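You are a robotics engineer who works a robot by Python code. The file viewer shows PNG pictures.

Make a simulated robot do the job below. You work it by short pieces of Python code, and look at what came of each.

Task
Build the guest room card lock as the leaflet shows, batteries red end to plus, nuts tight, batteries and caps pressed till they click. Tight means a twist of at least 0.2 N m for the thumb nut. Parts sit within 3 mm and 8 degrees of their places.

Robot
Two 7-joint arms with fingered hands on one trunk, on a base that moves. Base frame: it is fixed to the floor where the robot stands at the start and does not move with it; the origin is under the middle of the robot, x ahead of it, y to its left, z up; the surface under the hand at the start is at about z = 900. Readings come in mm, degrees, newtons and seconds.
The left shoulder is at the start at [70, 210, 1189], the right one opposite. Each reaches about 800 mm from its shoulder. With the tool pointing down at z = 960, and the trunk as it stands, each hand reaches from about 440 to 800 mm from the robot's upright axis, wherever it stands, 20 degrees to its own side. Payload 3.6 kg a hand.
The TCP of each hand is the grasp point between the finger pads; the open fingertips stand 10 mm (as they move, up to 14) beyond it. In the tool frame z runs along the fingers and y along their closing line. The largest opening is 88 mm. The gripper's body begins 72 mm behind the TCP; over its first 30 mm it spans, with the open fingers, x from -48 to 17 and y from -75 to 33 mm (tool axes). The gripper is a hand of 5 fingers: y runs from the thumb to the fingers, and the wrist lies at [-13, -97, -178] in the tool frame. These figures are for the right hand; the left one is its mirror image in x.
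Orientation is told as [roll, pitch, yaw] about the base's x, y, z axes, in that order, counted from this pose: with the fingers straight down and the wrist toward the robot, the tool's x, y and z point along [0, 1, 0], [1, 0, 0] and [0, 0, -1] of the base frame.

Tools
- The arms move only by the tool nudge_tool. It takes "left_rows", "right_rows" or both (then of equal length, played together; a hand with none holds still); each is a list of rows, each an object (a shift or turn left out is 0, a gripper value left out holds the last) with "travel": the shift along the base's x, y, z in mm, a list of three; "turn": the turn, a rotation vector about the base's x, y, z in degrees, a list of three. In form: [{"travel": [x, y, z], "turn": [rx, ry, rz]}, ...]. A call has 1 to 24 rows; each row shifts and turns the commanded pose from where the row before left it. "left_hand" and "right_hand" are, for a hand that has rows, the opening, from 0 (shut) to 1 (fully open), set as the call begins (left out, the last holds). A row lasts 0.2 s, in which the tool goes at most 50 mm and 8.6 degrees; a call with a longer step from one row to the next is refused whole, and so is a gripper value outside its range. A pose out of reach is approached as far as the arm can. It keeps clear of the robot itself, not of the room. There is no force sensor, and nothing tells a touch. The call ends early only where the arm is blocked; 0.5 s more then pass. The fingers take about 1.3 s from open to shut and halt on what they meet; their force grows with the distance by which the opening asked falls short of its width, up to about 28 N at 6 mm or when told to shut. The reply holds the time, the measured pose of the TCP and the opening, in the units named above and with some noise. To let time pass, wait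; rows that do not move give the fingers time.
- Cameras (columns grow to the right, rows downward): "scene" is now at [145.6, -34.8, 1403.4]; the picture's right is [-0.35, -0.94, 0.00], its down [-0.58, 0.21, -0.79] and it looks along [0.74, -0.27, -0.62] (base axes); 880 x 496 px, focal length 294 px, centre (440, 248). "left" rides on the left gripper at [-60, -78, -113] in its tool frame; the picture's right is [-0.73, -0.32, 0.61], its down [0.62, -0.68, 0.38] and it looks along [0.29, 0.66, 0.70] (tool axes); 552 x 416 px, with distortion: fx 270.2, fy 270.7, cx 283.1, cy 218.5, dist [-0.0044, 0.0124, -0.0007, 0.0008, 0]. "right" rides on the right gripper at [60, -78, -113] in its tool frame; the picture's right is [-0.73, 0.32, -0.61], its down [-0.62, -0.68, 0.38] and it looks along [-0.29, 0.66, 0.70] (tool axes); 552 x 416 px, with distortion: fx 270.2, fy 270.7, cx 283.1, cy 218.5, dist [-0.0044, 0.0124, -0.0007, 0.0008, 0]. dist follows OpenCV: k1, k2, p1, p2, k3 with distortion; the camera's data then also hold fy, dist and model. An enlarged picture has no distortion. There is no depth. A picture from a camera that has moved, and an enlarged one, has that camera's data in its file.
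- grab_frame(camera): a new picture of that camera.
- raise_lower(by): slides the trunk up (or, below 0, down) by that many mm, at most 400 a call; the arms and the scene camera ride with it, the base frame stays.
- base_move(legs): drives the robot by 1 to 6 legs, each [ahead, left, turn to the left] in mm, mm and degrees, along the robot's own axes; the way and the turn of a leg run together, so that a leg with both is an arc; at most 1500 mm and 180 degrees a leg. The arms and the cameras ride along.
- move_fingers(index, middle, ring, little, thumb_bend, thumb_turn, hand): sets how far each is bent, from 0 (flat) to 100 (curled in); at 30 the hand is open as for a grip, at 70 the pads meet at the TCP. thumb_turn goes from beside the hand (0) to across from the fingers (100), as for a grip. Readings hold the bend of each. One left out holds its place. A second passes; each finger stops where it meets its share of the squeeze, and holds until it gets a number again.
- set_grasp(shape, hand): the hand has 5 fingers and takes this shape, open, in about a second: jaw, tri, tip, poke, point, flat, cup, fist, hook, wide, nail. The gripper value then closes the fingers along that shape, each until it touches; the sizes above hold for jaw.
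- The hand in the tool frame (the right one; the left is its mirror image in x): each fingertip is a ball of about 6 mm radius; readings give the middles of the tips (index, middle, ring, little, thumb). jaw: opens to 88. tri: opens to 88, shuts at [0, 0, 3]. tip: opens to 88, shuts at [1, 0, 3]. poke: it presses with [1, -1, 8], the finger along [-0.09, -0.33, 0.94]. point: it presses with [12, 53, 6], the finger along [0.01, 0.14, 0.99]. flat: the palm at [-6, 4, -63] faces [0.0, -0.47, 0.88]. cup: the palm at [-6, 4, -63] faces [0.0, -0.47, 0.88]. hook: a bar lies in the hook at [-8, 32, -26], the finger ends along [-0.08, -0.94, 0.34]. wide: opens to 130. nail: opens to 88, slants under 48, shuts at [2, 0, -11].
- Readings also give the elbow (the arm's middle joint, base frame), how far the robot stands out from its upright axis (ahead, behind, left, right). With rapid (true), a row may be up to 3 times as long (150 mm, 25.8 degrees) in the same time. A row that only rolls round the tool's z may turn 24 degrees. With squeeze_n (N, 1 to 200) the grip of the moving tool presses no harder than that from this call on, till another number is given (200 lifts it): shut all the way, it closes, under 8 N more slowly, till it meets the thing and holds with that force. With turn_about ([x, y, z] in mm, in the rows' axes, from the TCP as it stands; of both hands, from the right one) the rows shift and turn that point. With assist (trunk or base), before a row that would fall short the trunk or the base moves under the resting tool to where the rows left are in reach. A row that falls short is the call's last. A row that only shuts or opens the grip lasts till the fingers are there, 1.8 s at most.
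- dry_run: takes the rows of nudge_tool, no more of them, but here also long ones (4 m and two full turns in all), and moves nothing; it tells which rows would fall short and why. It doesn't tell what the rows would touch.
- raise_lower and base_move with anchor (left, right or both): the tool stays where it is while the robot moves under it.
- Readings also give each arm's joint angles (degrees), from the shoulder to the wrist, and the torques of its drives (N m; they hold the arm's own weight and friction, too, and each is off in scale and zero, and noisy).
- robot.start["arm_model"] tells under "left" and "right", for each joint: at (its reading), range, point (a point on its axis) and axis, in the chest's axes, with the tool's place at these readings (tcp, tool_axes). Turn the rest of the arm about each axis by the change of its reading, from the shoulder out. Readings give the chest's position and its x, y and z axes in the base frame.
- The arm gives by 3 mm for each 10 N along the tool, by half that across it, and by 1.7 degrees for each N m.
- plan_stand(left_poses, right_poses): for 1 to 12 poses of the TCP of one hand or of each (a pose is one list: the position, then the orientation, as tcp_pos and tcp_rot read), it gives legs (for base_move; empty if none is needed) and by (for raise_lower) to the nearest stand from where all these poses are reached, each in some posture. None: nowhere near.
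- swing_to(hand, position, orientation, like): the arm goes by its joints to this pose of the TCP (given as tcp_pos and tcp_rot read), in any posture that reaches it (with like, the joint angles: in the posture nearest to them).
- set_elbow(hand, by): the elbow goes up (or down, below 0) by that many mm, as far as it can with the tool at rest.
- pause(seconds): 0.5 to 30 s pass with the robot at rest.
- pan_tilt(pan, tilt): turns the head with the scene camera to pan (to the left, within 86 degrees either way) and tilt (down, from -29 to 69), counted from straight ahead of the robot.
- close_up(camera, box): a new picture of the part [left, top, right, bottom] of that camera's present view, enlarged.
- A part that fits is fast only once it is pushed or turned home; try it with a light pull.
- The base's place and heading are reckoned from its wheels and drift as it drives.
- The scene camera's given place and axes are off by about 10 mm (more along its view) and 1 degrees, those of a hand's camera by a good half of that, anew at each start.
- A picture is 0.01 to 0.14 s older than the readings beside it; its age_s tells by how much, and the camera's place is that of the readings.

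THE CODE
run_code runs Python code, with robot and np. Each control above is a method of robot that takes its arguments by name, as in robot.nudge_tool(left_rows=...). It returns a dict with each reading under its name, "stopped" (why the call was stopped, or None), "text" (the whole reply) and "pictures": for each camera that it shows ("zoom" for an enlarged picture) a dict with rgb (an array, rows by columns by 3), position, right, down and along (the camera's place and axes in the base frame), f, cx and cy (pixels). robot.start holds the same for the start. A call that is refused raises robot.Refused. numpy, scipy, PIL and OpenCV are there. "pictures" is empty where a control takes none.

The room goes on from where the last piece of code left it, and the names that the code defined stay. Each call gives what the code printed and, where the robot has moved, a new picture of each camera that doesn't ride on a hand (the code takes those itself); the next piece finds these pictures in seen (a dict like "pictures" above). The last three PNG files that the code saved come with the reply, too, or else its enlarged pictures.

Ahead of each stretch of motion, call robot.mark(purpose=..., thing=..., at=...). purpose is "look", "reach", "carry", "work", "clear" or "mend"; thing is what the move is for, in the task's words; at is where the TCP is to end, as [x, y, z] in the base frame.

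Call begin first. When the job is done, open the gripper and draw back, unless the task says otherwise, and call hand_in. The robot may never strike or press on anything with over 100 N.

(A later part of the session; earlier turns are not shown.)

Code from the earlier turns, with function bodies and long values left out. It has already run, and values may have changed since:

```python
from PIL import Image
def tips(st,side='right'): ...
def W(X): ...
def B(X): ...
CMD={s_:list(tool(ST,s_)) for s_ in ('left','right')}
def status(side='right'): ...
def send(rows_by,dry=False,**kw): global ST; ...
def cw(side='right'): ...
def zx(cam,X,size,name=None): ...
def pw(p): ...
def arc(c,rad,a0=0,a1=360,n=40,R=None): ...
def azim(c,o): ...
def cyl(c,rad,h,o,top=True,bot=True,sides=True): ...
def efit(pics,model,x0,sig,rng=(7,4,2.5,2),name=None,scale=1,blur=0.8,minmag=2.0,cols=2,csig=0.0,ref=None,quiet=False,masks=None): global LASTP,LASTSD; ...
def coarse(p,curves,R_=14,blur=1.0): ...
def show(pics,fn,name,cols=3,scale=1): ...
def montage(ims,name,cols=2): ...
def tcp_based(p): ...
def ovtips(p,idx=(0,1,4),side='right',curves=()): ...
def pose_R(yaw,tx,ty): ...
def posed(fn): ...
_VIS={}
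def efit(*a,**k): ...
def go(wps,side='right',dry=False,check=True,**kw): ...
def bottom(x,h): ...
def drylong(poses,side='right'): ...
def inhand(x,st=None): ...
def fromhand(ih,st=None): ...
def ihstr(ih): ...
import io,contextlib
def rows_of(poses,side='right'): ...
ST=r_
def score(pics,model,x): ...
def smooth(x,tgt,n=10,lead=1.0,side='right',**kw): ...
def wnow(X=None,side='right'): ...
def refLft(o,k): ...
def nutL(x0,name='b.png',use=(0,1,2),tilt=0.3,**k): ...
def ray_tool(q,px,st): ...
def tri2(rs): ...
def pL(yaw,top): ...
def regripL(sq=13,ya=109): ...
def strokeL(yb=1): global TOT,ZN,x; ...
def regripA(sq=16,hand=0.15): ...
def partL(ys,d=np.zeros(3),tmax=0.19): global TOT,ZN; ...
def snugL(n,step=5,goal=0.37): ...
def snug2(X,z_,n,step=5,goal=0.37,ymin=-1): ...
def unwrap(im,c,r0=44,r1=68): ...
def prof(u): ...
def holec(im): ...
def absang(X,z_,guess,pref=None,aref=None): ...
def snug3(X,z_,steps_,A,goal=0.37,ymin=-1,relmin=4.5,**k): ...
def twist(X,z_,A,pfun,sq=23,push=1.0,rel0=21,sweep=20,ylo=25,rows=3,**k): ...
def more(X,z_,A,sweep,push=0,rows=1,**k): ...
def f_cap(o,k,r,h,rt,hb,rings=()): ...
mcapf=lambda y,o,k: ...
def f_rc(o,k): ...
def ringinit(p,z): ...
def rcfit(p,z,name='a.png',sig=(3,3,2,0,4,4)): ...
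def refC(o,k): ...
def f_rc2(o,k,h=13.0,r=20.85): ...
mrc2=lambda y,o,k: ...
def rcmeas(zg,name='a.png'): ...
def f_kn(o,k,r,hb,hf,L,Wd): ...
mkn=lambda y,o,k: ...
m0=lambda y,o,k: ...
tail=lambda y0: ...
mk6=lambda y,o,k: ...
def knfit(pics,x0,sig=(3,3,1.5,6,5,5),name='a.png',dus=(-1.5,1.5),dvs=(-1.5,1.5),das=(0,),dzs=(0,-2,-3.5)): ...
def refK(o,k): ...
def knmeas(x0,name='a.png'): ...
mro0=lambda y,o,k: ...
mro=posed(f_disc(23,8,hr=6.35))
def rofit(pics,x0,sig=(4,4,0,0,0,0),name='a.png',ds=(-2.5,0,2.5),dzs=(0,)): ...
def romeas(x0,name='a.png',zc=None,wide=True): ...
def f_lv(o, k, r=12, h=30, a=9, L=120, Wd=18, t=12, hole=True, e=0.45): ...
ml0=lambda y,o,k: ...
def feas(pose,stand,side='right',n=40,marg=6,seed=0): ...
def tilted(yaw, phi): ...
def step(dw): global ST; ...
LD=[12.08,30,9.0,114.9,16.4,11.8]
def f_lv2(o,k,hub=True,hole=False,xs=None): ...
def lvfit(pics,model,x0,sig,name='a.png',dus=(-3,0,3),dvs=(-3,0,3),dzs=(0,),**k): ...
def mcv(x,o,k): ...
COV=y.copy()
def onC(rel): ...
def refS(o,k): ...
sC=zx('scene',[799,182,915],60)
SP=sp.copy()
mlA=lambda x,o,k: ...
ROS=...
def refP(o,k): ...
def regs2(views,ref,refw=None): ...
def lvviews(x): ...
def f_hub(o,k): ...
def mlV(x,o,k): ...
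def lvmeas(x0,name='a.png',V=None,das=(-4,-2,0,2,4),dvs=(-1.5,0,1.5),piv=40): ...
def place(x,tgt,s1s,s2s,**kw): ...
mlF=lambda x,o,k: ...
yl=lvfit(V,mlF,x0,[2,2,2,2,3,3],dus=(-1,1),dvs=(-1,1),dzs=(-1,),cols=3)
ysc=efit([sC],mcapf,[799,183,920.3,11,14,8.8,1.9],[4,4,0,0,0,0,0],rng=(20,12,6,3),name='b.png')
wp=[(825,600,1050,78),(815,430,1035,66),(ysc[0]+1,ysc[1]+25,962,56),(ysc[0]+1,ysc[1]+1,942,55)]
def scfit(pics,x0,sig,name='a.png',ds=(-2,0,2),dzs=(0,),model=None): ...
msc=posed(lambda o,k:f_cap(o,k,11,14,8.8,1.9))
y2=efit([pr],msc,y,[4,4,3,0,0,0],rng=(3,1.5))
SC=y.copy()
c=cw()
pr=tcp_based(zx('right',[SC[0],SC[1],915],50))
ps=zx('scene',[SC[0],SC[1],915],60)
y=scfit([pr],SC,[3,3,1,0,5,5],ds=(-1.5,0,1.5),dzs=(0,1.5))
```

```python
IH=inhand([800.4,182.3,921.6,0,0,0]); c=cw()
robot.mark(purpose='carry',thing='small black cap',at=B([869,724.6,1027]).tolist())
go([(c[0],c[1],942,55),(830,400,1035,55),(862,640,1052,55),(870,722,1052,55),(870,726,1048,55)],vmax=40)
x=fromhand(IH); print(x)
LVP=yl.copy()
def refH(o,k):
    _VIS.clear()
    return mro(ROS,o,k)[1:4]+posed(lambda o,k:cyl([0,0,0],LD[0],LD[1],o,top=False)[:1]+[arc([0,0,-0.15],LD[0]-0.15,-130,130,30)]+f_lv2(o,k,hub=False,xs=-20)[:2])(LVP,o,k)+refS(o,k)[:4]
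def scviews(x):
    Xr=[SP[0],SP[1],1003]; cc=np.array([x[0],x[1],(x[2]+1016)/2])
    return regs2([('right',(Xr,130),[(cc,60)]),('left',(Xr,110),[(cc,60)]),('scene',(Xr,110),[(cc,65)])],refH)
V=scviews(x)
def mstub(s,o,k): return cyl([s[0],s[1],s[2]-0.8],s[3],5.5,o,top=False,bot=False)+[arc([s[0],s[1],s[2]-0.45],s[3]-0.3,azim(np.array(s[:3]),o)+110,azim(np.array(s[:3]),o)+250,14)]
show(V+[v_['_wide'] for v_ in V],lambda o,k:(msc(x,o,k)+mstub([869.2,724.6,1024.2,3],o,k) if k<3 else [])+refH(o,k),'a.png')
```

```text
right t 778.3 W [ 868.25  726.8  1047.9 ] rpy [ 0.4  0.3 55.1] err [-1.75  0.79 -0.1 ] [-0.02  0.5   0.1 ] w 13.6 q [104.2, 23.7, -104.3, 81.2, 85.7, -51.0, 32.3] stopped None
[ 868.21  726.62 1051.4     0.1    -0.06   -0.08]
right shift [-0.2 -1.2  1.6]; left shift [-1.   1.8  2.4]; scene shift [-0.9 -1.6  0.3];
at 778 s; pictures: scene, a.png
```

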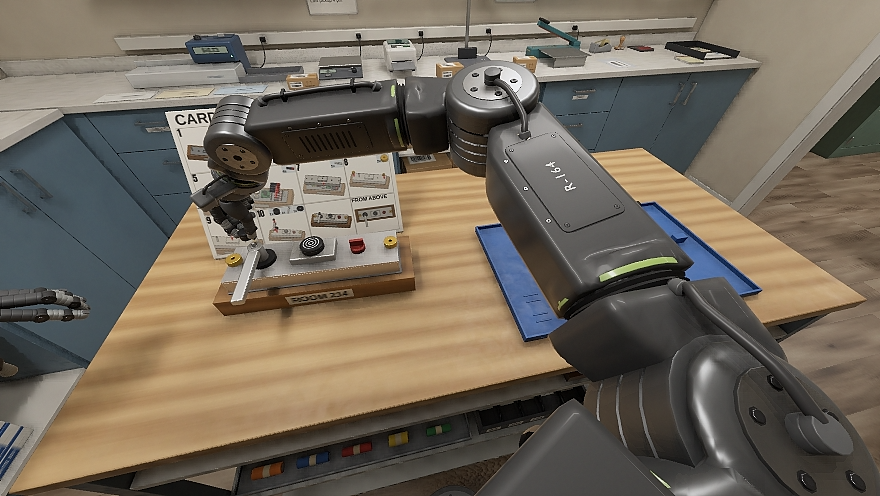

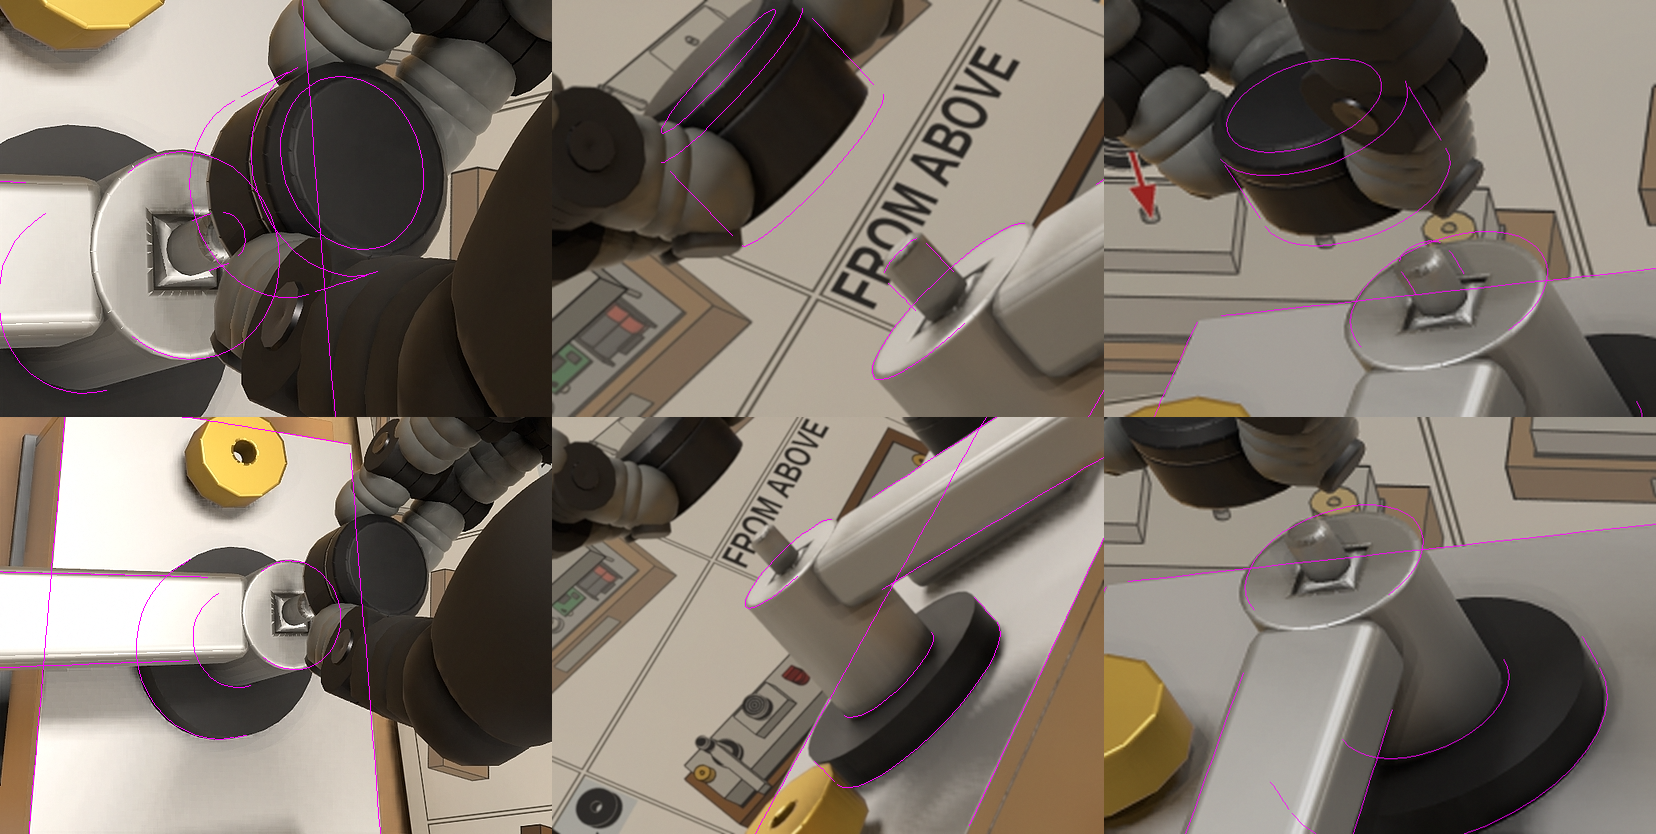

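```python
def refT(o,k):
    return posed(lambda o,k:[arc([0,0,-0.2],LD[0]-0.1,-150,150,50)]+cyl([0,0,0],LD[0],12,o,top=False,bot=False))(LVP,o,k)
def fine_reg(V):
    out=[]
    for k,p in enumerate(V):
        q=dict(p); p0=q['position'].copy()
        d=coarse(q,refT(q['position'],k),R_=10); q['position']=q['position']-d
        efit([q],lambda x,o,k:[],[],[],rng=(3,2,1.5),csig=0.4,ref=refT,quiet=True); q=LASTP[0]; print((q['position']-p0).round(1),end=' '); out.append(q)
    print(); return out
V2=fine_reg(V)
stub=efit(V2,mstub,[869.2,724.6,1024.0,3],[1,1,.7,.2],rng=(6,4,2),name='b.png',cols=3)
def f_sc(o,k):
    a=azim(np.zeros(3),o); c=cyl([0,0,-1.9],11,11.7,o,top=False)
    return c+[arc([0,0,0],8.8)]+[arc([0,0,-1.9],11,a+95,a+265,20)]*(k==0)
msc2=posed(f_sc)
y=scfit(V2,x+[0,-0.7,2.3,0,0,0],[3,3,2,0,5,5],ds=(-1,1),dzs=(-1,1),model=msc2); print(ihstr(inhand(y)),bottom(y,14)-stub[:3],ST['right_fingertips'])
```

```text
[ 0.3 -0.3 -0.1] [0.1 0.1 0. ] [ 0.5 -0.9  0.6] 
fit [ 869.22  724.4  1024.33    3.01] sd [0.03 0.03 0.05 0.02] res 0.41 n 81 
scores [np.float64(4.33), np.float64(4.33), np.float64(3.33), np.float64(3.27)]
fit [ 868.99  725.79 1053.36    0.1     0.07   -2.73] sd [0.03 0.03 0.02 0.   0.18 0.17] res 0.45 n 171 
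(array([-1.15, -0.43, -5.47]), array([ -1.47,  -3.02, -54.99])) [ 0.44  1.41 15.04] [[6.9, 11.7, 3.9], [-6.8, 11.4, 2.7], [-22.3, -4.4, -55.0], [-30.5, -4.7, -58.4], [0.4, -13.2, 2.0]]
at 778 s; pictures: b.png, a.png
```

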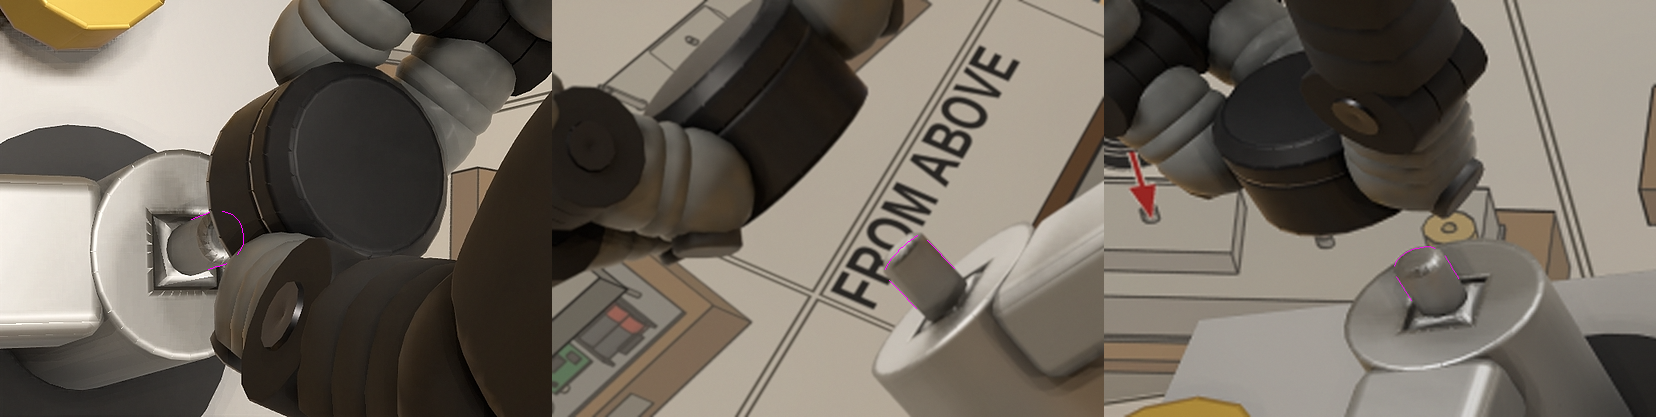

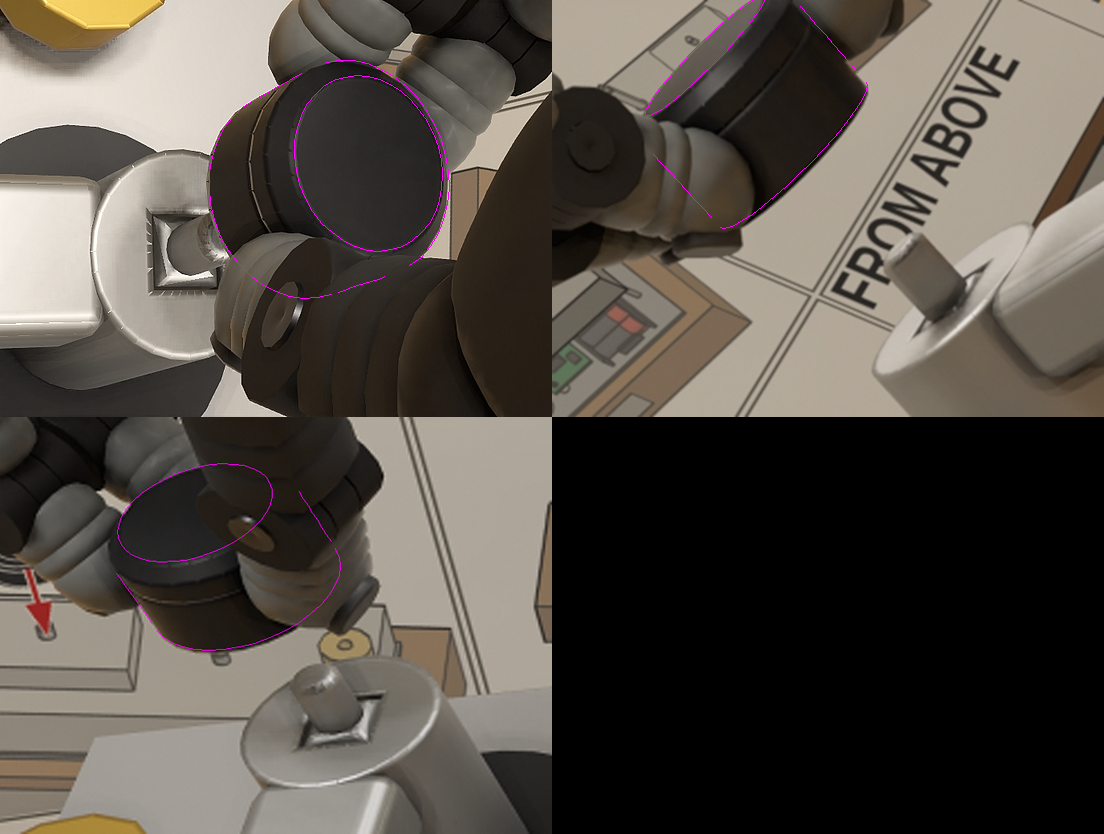

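```python
def scmeas(x0,name='a.png'):
    with contextlib.redirect_stdout(io.StringIO()):
        V2=fine_reg(scviews(x0))
    y=scfit(V2,x0,[3,3,2,0,5,5],ds=(-1,1),dzs=(-1,1),model=msc2,name=name)
    print(ihstr(inhand(y)),'bottom-stub',(bottom(y,14)-stub[:3]).round(2),'F',wnow(),[ST['right_fingertips'][i] for i in (0,1,4)]); return y
tg=[stub[0]-0.15,stub[1],1039.4,y[3],0,-0.8]
smooth(y,tg,n=5,lead=0.8); y=scmeas(np.array(tg))
```

```text
right t 779.9 W [ 869.36  724.21 1035.4 ] rpy [ 1.8  1.7 55.1] err [-0.53 -0.4   1.34] [-0.29  0.52  0.08] w 13.6 q [102.4, 23.8, -103.9, 80.0, 86.9, -50.9, 30.7] stopped None
scores [np.float64(3.97), np.float64(3.63), np.float64(3.39), np.float64(3.34)]
fit [ 869.9   723.53 1039.97    0.1    -1.28   -0.71] sd [0.03 0.03 0.02 0.   0.17 0.16] res 0.53 n 188 
(array([-0.69, -0.38, -4.59]), array([ -2.36,  -2.46, -55.  ])) bottom-stub [ 0.86 -1.18  1.64] F [-0.1  -0.36  0.33  0.06] [[6.9, 11.7, 3.9], [-6.8, 11.4, 2.7], [0.4, -13.2, 2.0]]
at 780 s; pictures: scene, a.png
```

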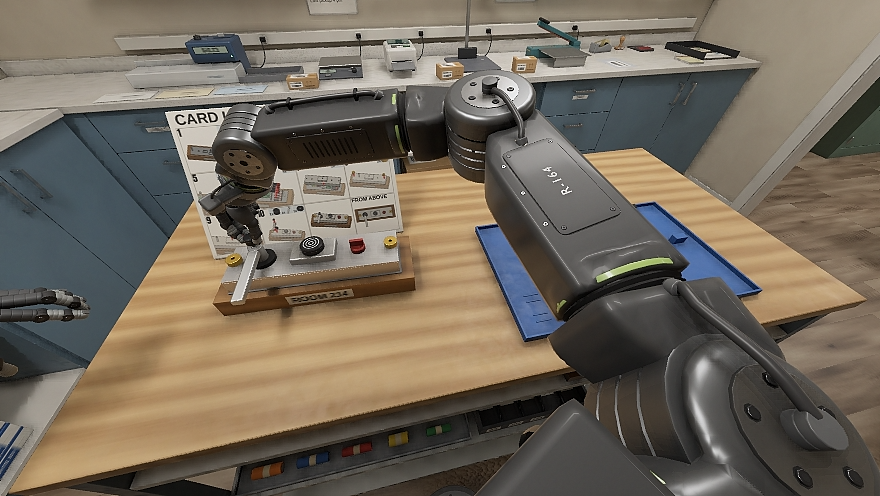

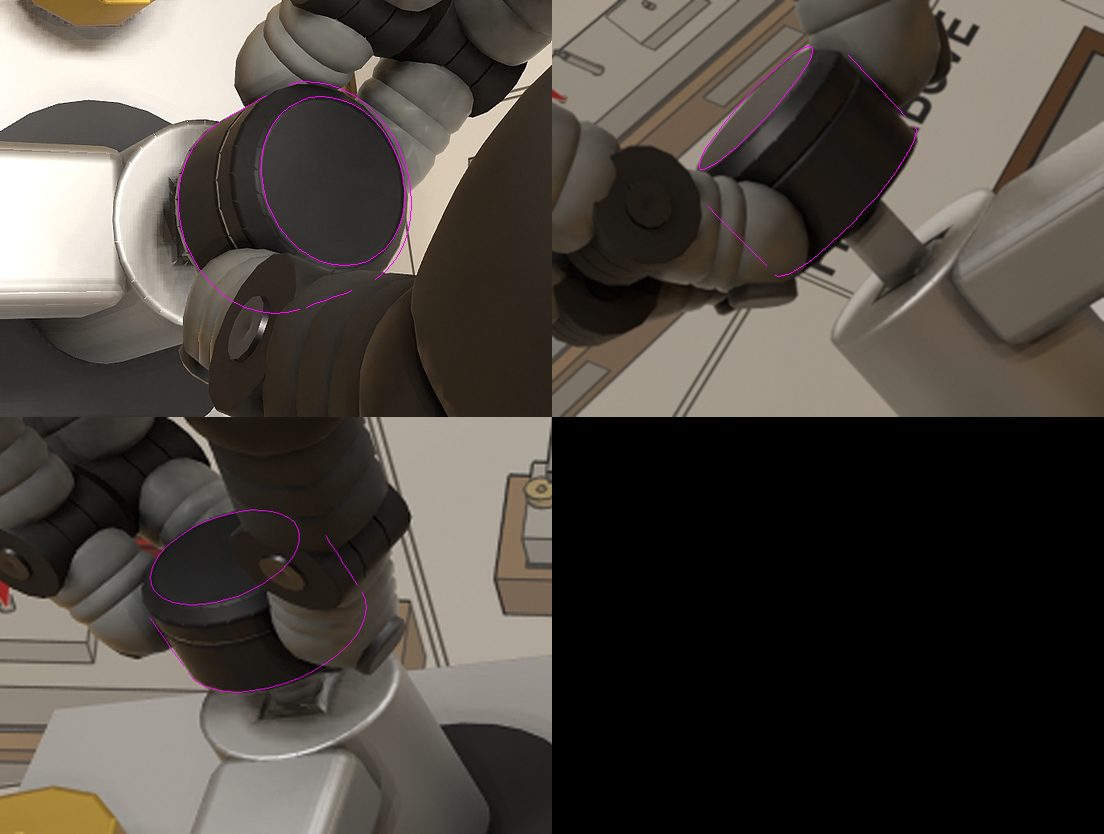

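```python
c=cw(); R_=CMD['right'][1]
send({'right':rows_of([(c[0]-0.7,c[1]+0.8,c[2]-0.4,R_),(c[0]-0.85,c[1]+1.0,c[2]-1.5,R_),(c[0]-0.85,c[1]+1.0,c[2]-3.3,R_),(c[0]-0.85,c[1]+1.0,c[2]-5.0,R_)])}); status()
y=scmeas(y+[-.8,1,-5,0,0,0])
```

```text
right t 781.1 W [ 867.46  724.25 1029.7 ] rpy [ 1.7  1.8 55.1] err [-1.58 -1.36  0.64] [-0.43  0.5   0.09] w 13.6 q [101.9, 23.8, -104.1, 80.2, 86.3, -50.4, 31.1] stopped None
scores [np.float64(4.03), np.float64(3.86), np.float64(3.85), np.float64(3.82)]
fit [ 869.18  724.17 1034.54    0.1    -1.67   -0.36] sd [0.03 0.03 0.02 0.   0.17 0.2 ] res 0.52 n 181 
(array([-1.31,  0.77, -4.91]), array([ -2.41,  -2.  , -55.01])) bottom-stub [ 0.05 -0.63 -3.79] F [-1.46 -0.58  0.94 -0.04] [[6.9, 11.7, 3.9], [-6.8, 11.4, 2.7], [0.4, -13.2, 2.0]]
at 781 s; pictures: scene, a.png
```

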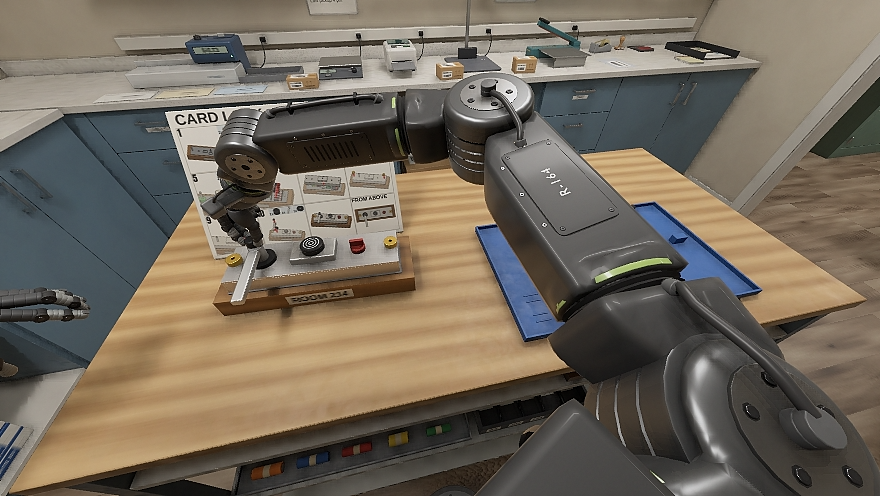

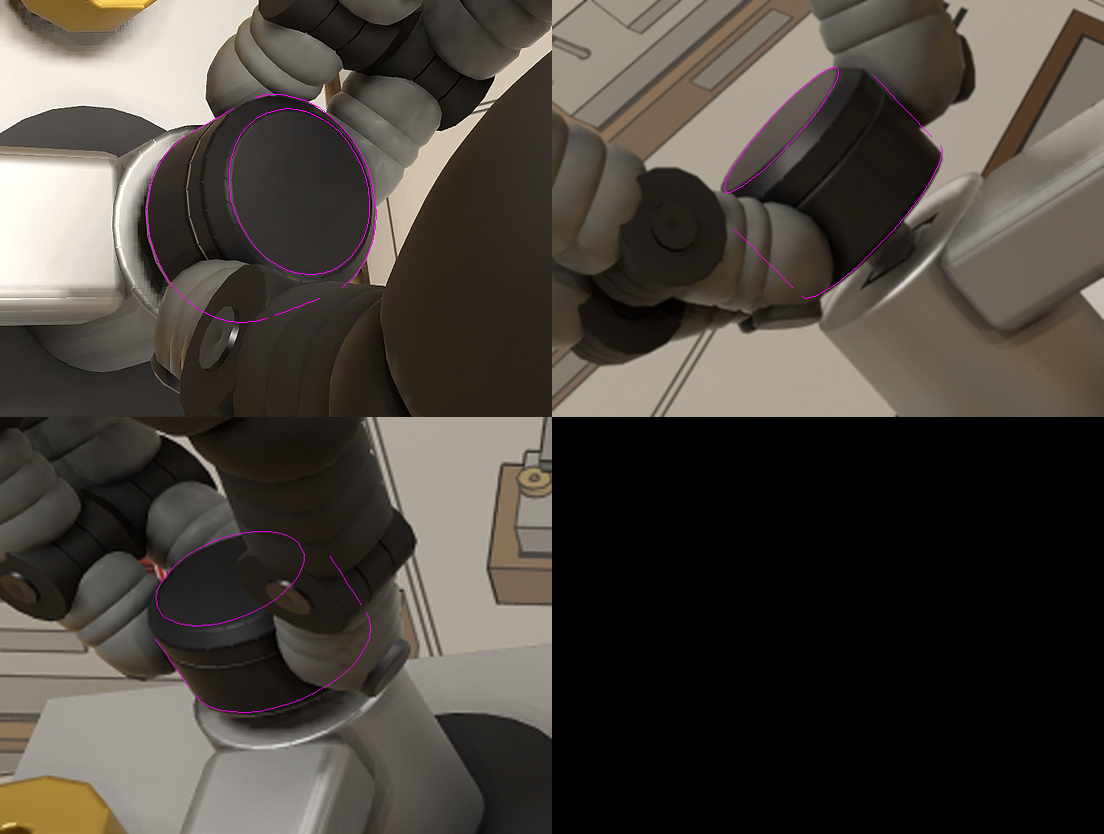

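```python
c=cw(); R_=CMD['right'][1]; robot.mark(purpose='work',thing='small black cap',at=B(c-[0,0,10]).tolist())
send({'right':rows_of([(c[0]+0.2,c[1]+0.4,c[2]-dz,R_) for dz in (2.5,5,7.5,10)])}); status()
y=scmeas(y+[0,.3,-3.7,0,0,0])
```

```text
right t 782.1 W [ 867.39  725.17 1025.1 ] rpy [ 1.7  1.3 55.2] err [-1.85 -0.84  6.04] [-0.02  0.21  0.19] w 14.2 q [101.3, 23.8, -104.2, 80.3, 85.4, -49.7, 31.5] stopped None
scores [np.float64(3.38), np.float64(3.2), np.float64(3.16), np.float64(2.81)]
fit [ 867.93  725.76 1031.81    0.1    -1.5    -1.72] sd [0.04 0.03 0.02 0.   0.19 0.19] res 0.47 n 151 
(array([ 0.09,  0.64, -6.73]), array([ -3.15,  -2.88, -55.11])) bottom-stub [-0.87  1.   -6.51] F [ 0.27 -0.24 14.88  0.09] [[6.9, 11.7, 3.9], [-7.2, 10.3, 2.8], [0.4, -13.2, 2.0]]
at 782 s; pictures: scene, a.png
```

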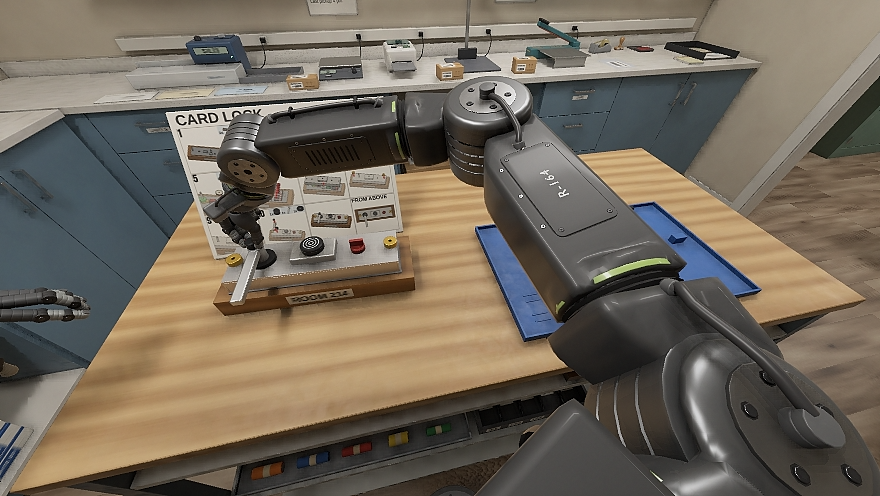

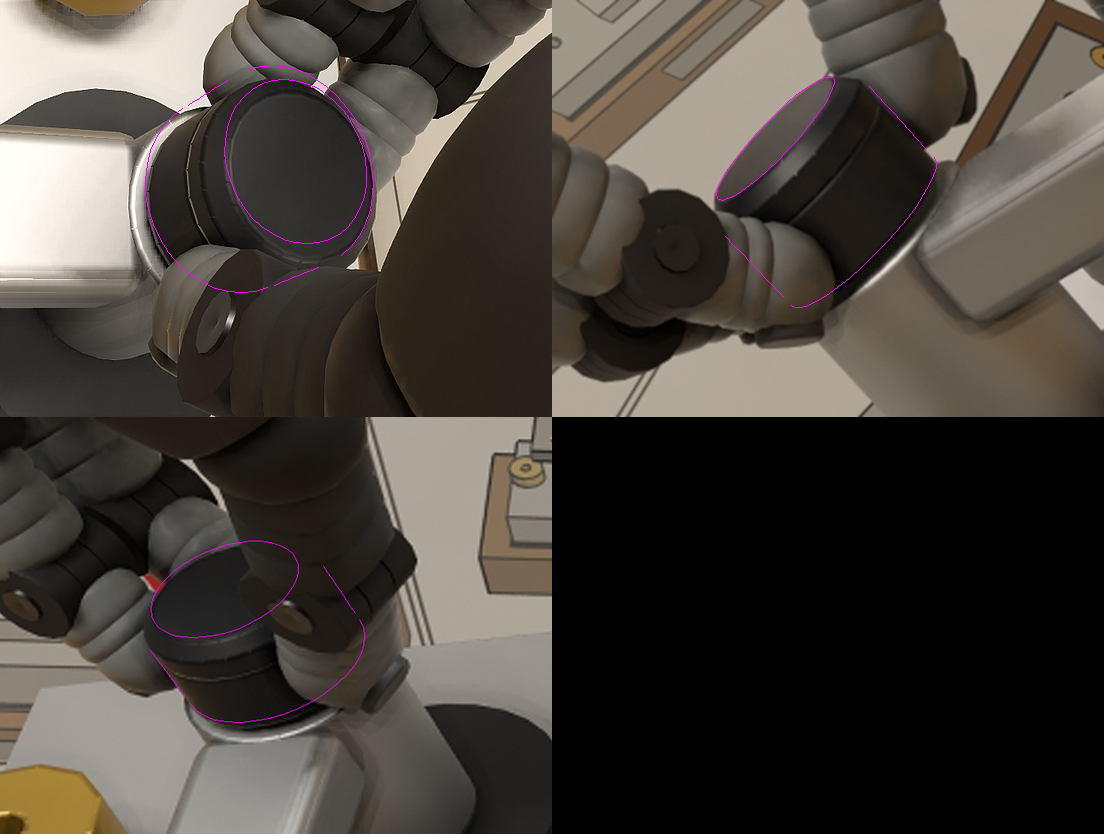

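```python
c=cw(); R_=CMD['right'][1]
send({'right':rows_of([(c[0],c[1],c[2]-2.5,R_)])}); status(); print(wnow(),[ST['right_fingertips'][i] for i in (0,1,4)])
def scmeas2(x0,name='a.png'):
    with contextlib.redirect_stdout(io.StringIO()): V2=scviews(x0)
    V2[2]['position']=V2[2]['position']+[0.4,-0.7,0.5]
    y=scfit(V2,x0,[3,3,2,0,5,5],ds=(-1,1),dzs=(-1,1),model=msc2,name=name)
    print(ihstr(inhand(y)),'bottom-stub',(bottom(y,14)-stub[:3]).round(2),'F',wnow(),[ST['right_fingertips'][i] for i in (0,1,4)]); return y
y=scmeas2(np.array([869,724.5,1031,0,0,-1]))
gL0=zx('left',[869,724.5,1016],42,'b.png'); gS0=zx('scene',[869,724.5,1016],50,'c.png')
```

```text
right t 782.6 W [ 866.76  725.5  1024.3 ] rpy [ 1.6  1.1 55.1] err [-2.48 -0.51  7.74] [0.09 0.01 0.09] w 14.8 q [101.1, 23.7, -104.2, 80.2, 85.3, -49.6, 31.6] stopped None
[ 0.33 -0.4  17.73  0.11] [[7.1, 12.2, 2.8], [-7.0, 10.8, 1.7], [0.4, -13.2, 2.0]]
scores [np.float64(3.87), np.float64(3.87), np.float64(3.86), np.float64(3.66)]
fit [ 868.21  724.84 1030.58    0.      0.05   -1.45] sd [0.04 0.03 0.02 0.   0.22 0.17] res 0.43 n 177 
(array([-1.39,  0.16, -6.33]), array([ -1.59,  -3.14, -55.07])) bottom-stub [-0.66  0.45 -7.75] F [ 0.33 -0.4  17.73  0.11] [[7.1, 12.2, 2.8], [-7.0, 10.8, 1.7], [0.4, -13.2, 2.0]]
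at 783 s; pictures: scene, a.png, b.png, c.png
```

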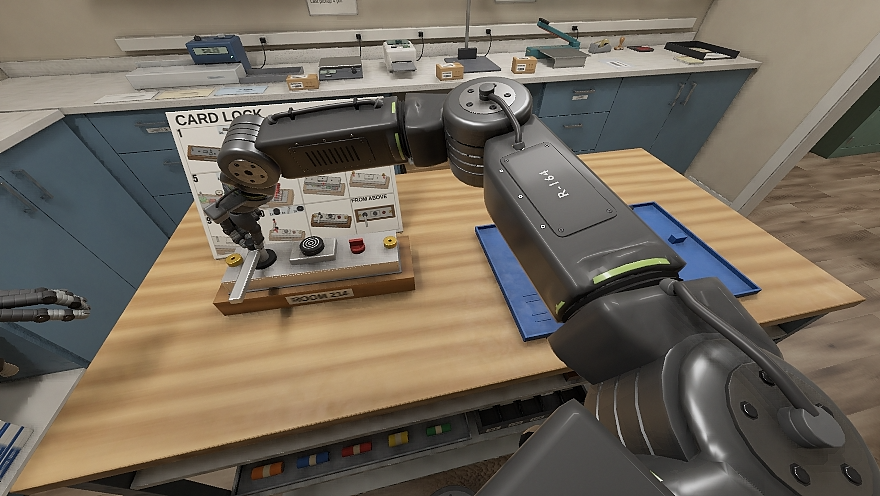

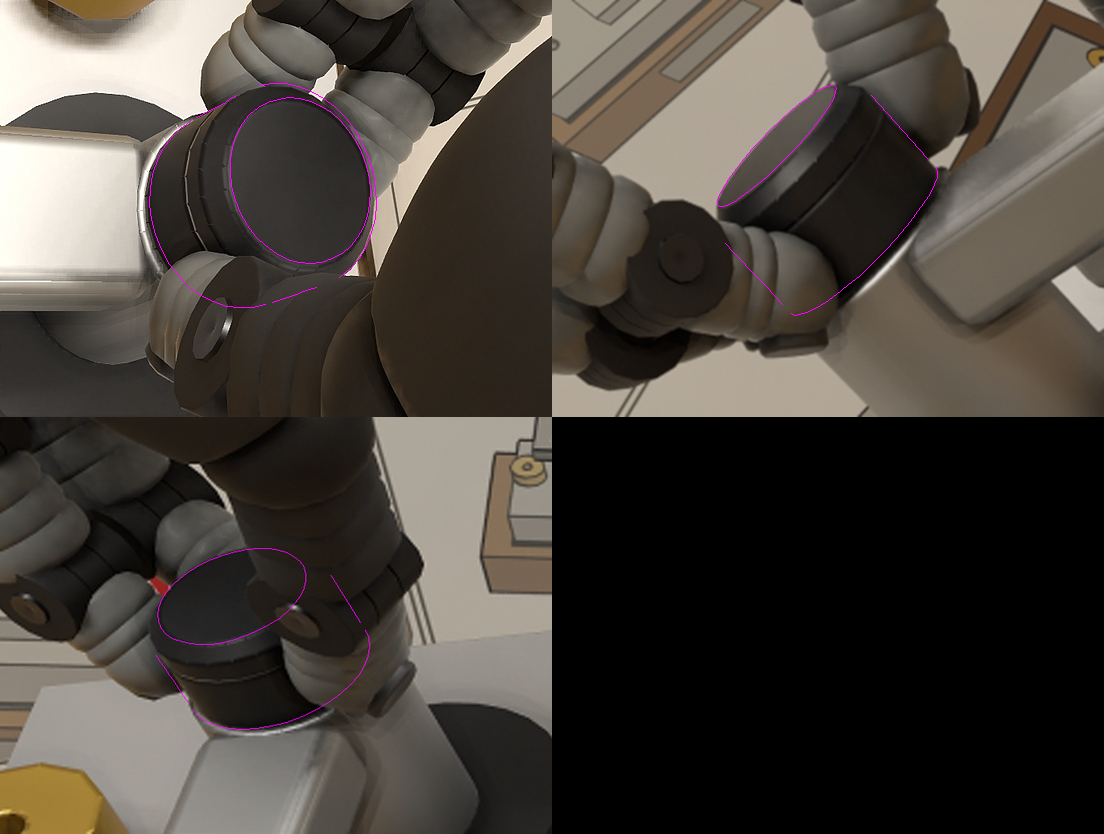

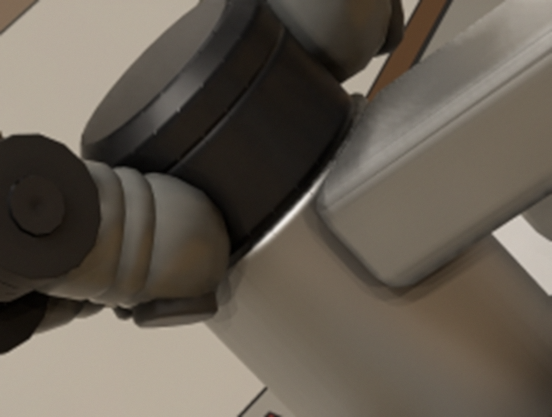

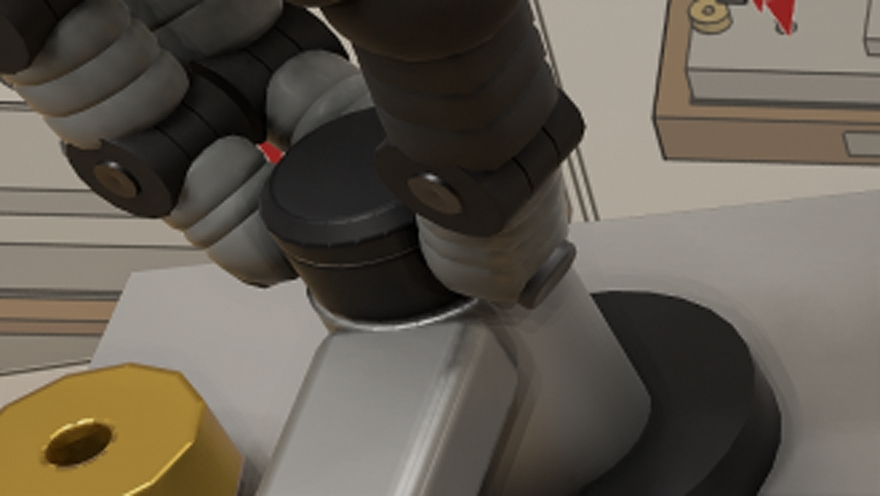

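```python
def lvrest(x0,name='a.png',das=(-6,-4,-2,0,2)):
    Xr=[SP[0],SP[1],990]; hub=np.array(x0[:3])-[0,0,18]; arm=np.array(x0[:3])-[68,0,6]
    rf=lambda o,k:mro(ROS,o,k)[1:4]+refS(o,k)
    with contextlib.redirect_stdout(io.StringIO()): V=regs2([('left',(Xr,200),[(hub,70),(arm,150)]),('scene',(Xr,240),[(hub,75),(arm,160)])],rf)
    m=lambda x,o,k:posed(lambda o,k:(cyl([0,0,0],LD[0],LD[1],o,top=False)) if k in (0,2) else f_lv2(o,k,hub=False,xs=-22))(x,o,k)
    res=[]
    for da in das:
        y=efit(V,m,np.array(x0[:6])+[0,0,0,da,0,0],[2,2,1,3,2,2],rng=(9,4),quiet=True); res.append((score(V,m,y),y))
    res.sort(key=lambda t:-t[0]); print('scores',[round(r_[0],2) for r_ in res[:4]])
    y=efit(V,m,res[0][1],[2,2,1,3,2,2],rng=(4,2,1.5),name=name,cols=2)
    Rc=pose_R(*COV[3:6]); print('in cover frame: hub top',(Rc.T@(y[:3]-np.array(COV[:3]))).round(2),'yaw',round(y[3]-COV[3],1),'tilt',y[4:6].round(1)); return y
yl=lvrest(LVP)
```

```text
scores [np.float64(3.24), np.float64(3.19), np.float64(3.16), np.float64(2.77)]
fit [ 868.05  724.78 1016.7    -2.37   -0.11   -0.89] sd [0.06 0.09 0.04 0.06 0.24 0.05] res 0.37 n 153 
in cover frame: hub top [-2.28 93.44 38.6 ] yaw 0.5 tilt [-0.1 -0.9]
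at 783 s; pictures: a.png
```

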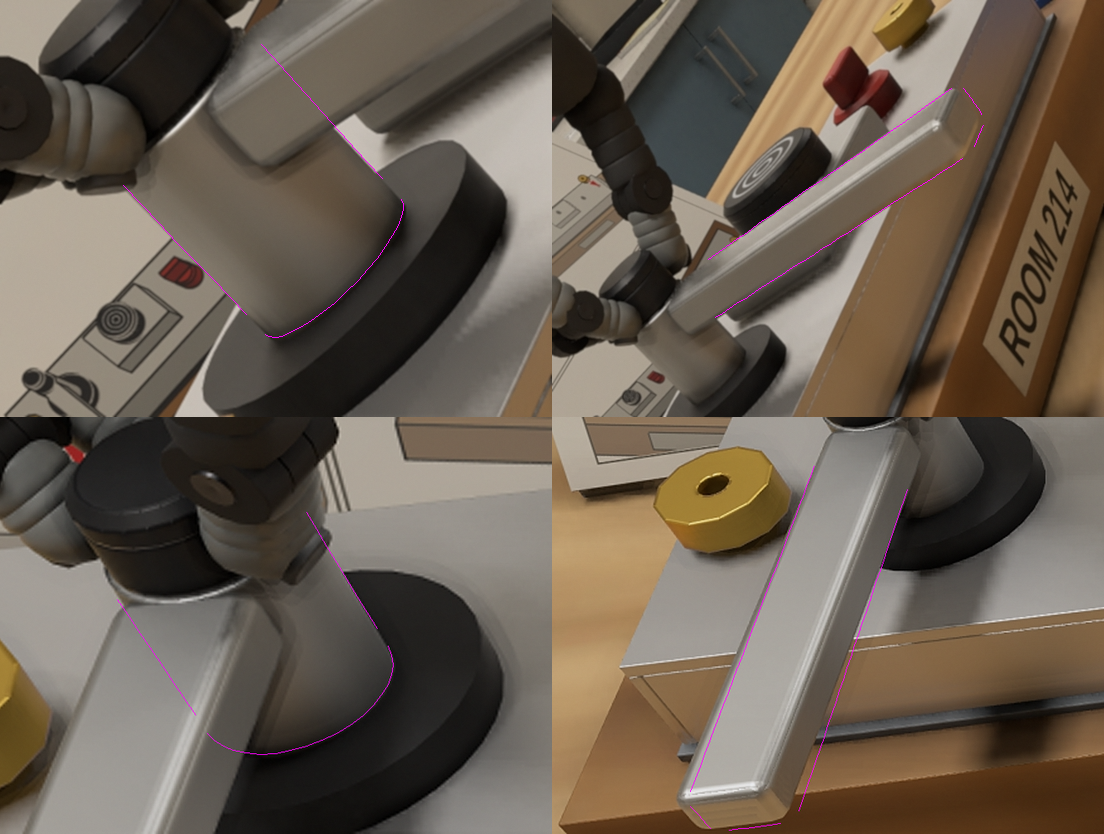

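```python
c=cw(); R_=CMD['right'][1]
send({'right':rows_of([(c[0]+du,c[1]+dv,c[2]+dz,R_) for du,dv,dz in ((0.2,0,3),(0.5,-0.1,6),(0.8,-0.2,8.3),(0.8,-0.2,9.6))])}); status()
y=scmeas2(np.array([869.5,724.5,1032,0,0,-1]))
gL1=zx('left',[869,724.5,1016],42); gS1=zx('scene',[869,724.5,1016],50); gW=zx('left',[869,724.5,1003],75)
montage([Image.fromarray(np.asarray(p['rgb']).astype(np.uint8)) for p in (gL0,gL1,gS0,gS1)],'b.png'); Image.fromarray(np.asarray(gW['rgb']).astype(np.uint8)).save('c.png')
```

```text
right t 783.7 W [ 868.76  724.44 1025.6 ] rpy [ 2.   1.6 55.2] err [-1.28 -1.36 -0.56] [-0.09  0.63  0.18] w 14.3 q [101.3, 23.8, -103.9, 80.1, 85.7, -50.3, 31.2] stopped None
scores [np.float64(3.99), np.float64(3.91), np.float64(3.59), np.float64(3.57)]
fit [ 869.21  724.49 1031.23    0.      0.33   -0.51] sd [0.03 0.02 0.02 0.   0.15 0.14] res 0.3 n 192 
(array([-0.15,  0.13, -5.65]), array([ -1.02,  -3.07, -55.15])) bottom-stub [ 0.12  0.17 -7.1 ] F [ 0.21  1.71 -1.75 -0.  ] [[7.1, 12.2, 2.8], [-7.3, 12.0, 3.0], [0.4, -13.2, 2.0]]
at 784 s; pictures: scene, a.png, b.png, c.png
```

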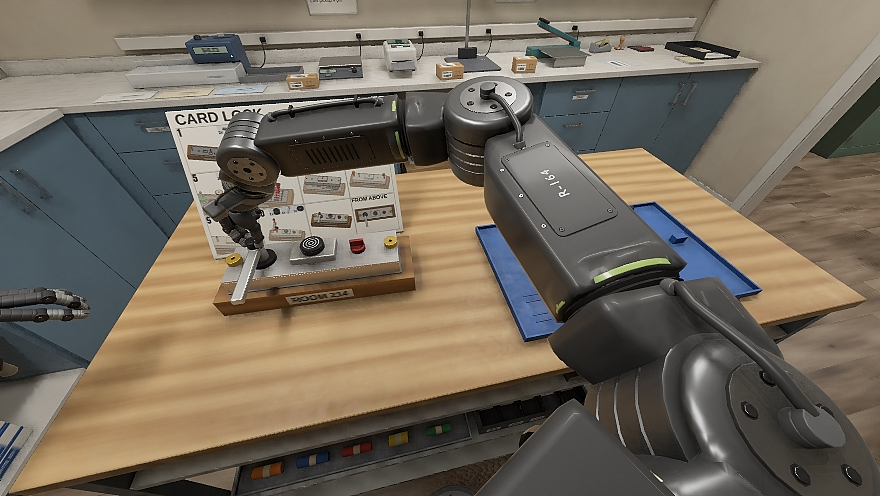

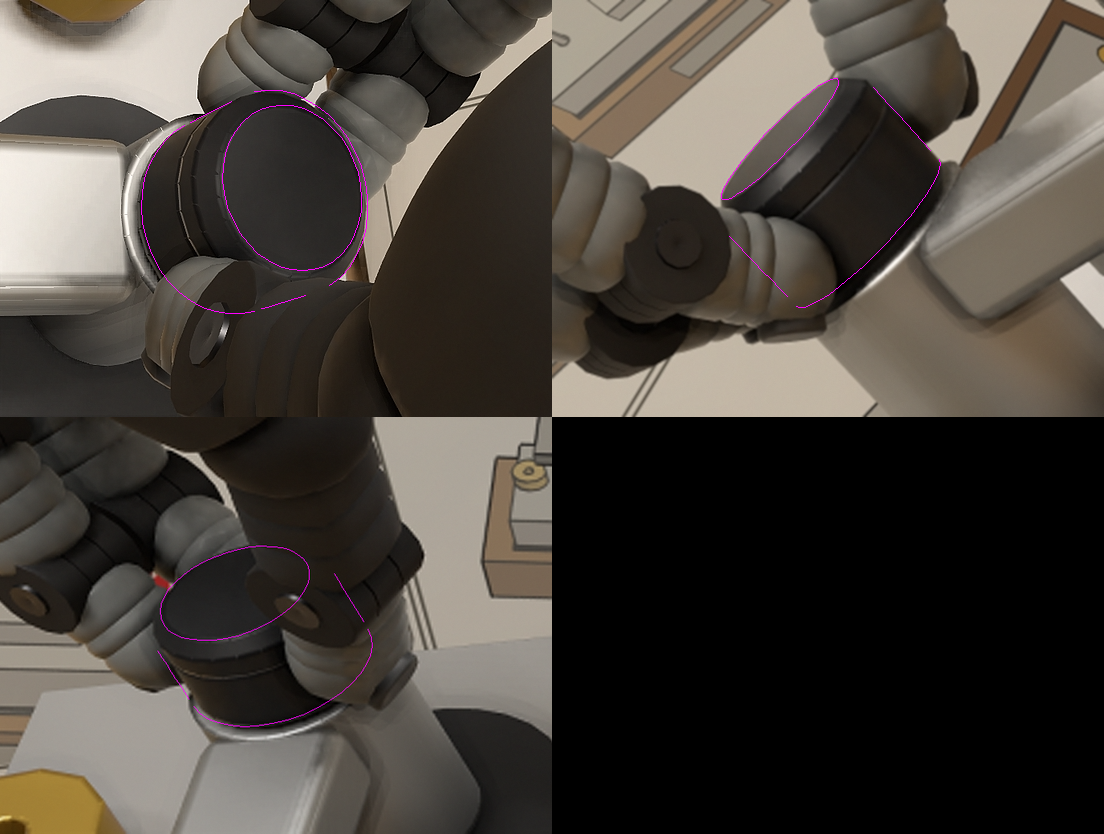

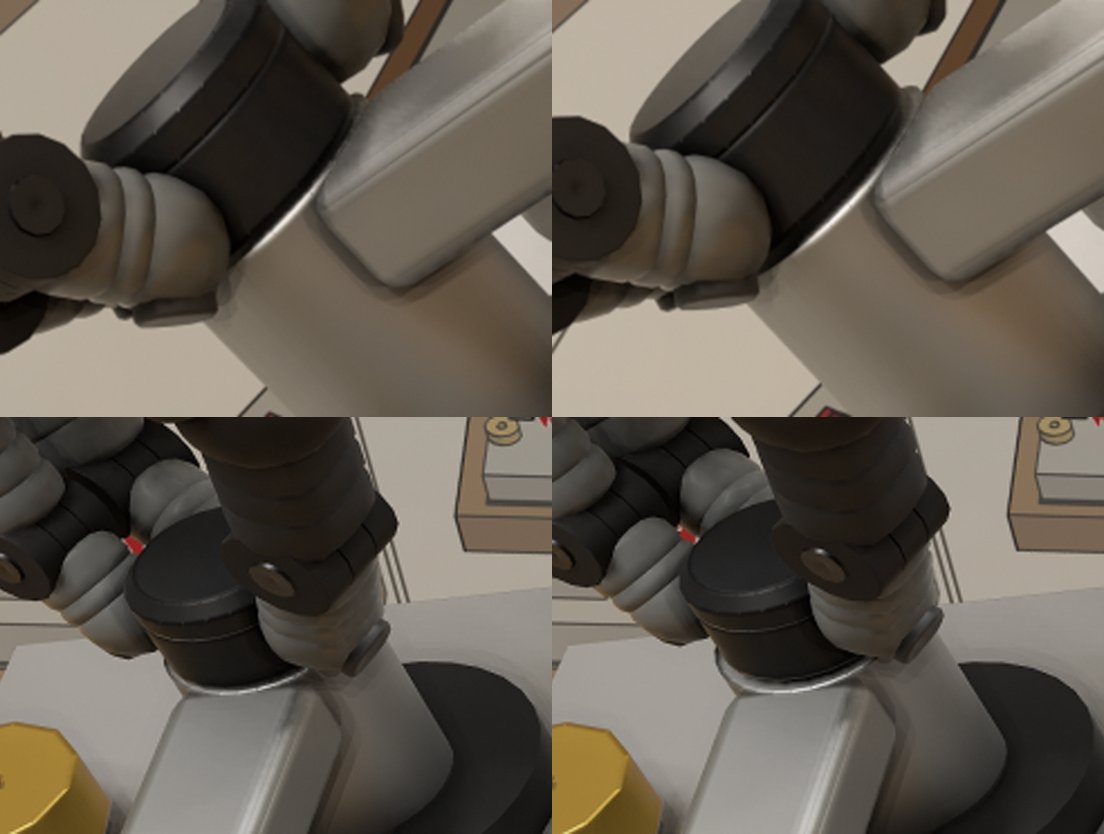

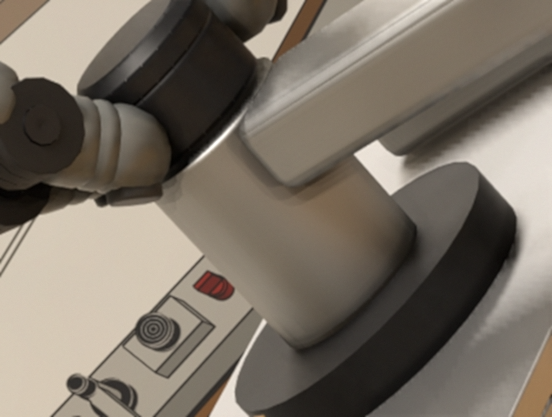

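```python
c=cw(); R_=CMD['right'][1]
send({'right':rows_of([(c[0],c[1],c[2]+2.2,R_)])}); status()
y=scmeas2(np.array([869.3,724.5,1032.5,0,0,-1]))
gL2=zx('left',[869,724.5,1016],42); gS2=zx('scene',[869,724.5,1016],50); gW2=zx('left',[869,724.5,1003],75); gR2=zx('right',[869,724.5,1017],40)
montage([Image.fromarray(np.asarray(p['rgb']).astype(np.uint8)) for p in (gL2,gS2,gW2,gR2)],'b.png')
```

```text
right t 784.3 W [ 867.24  724.29 1027.  ] rpy [ 1.7  1.5 55.1] err [-2.8  -1.52 -1.36] [-0.18  0.32  0.09] w 14.4 q [102.0, 23.8, -104.8, 80.4, 86.3, -49.7, 31.4] stopped None
scores [np.float64(4.09), np.float64(4.09), np.float64(4.08), np.float64(4.08)]
fit [ 869.18  723.9  1032.57    0.      0.54   -0.84] sd [0.03 0.02 0.02 0.   0.16 0.15] res 0.36 n 181 
(array([-1.65,  0.64, -5.64]), array([ -0.75,  -3.24, -55.05])) bottom-stub [ 0.17 -0.37 -5.76] F [ 0.28  0.02 -1.81  0.01] [[7.1, 12.2, 2.8], [-7.3, 12.0, 3.0], [0.4, -13.2, 2.0]]
at 784 s; pictures: scene, a.png, b.png
```

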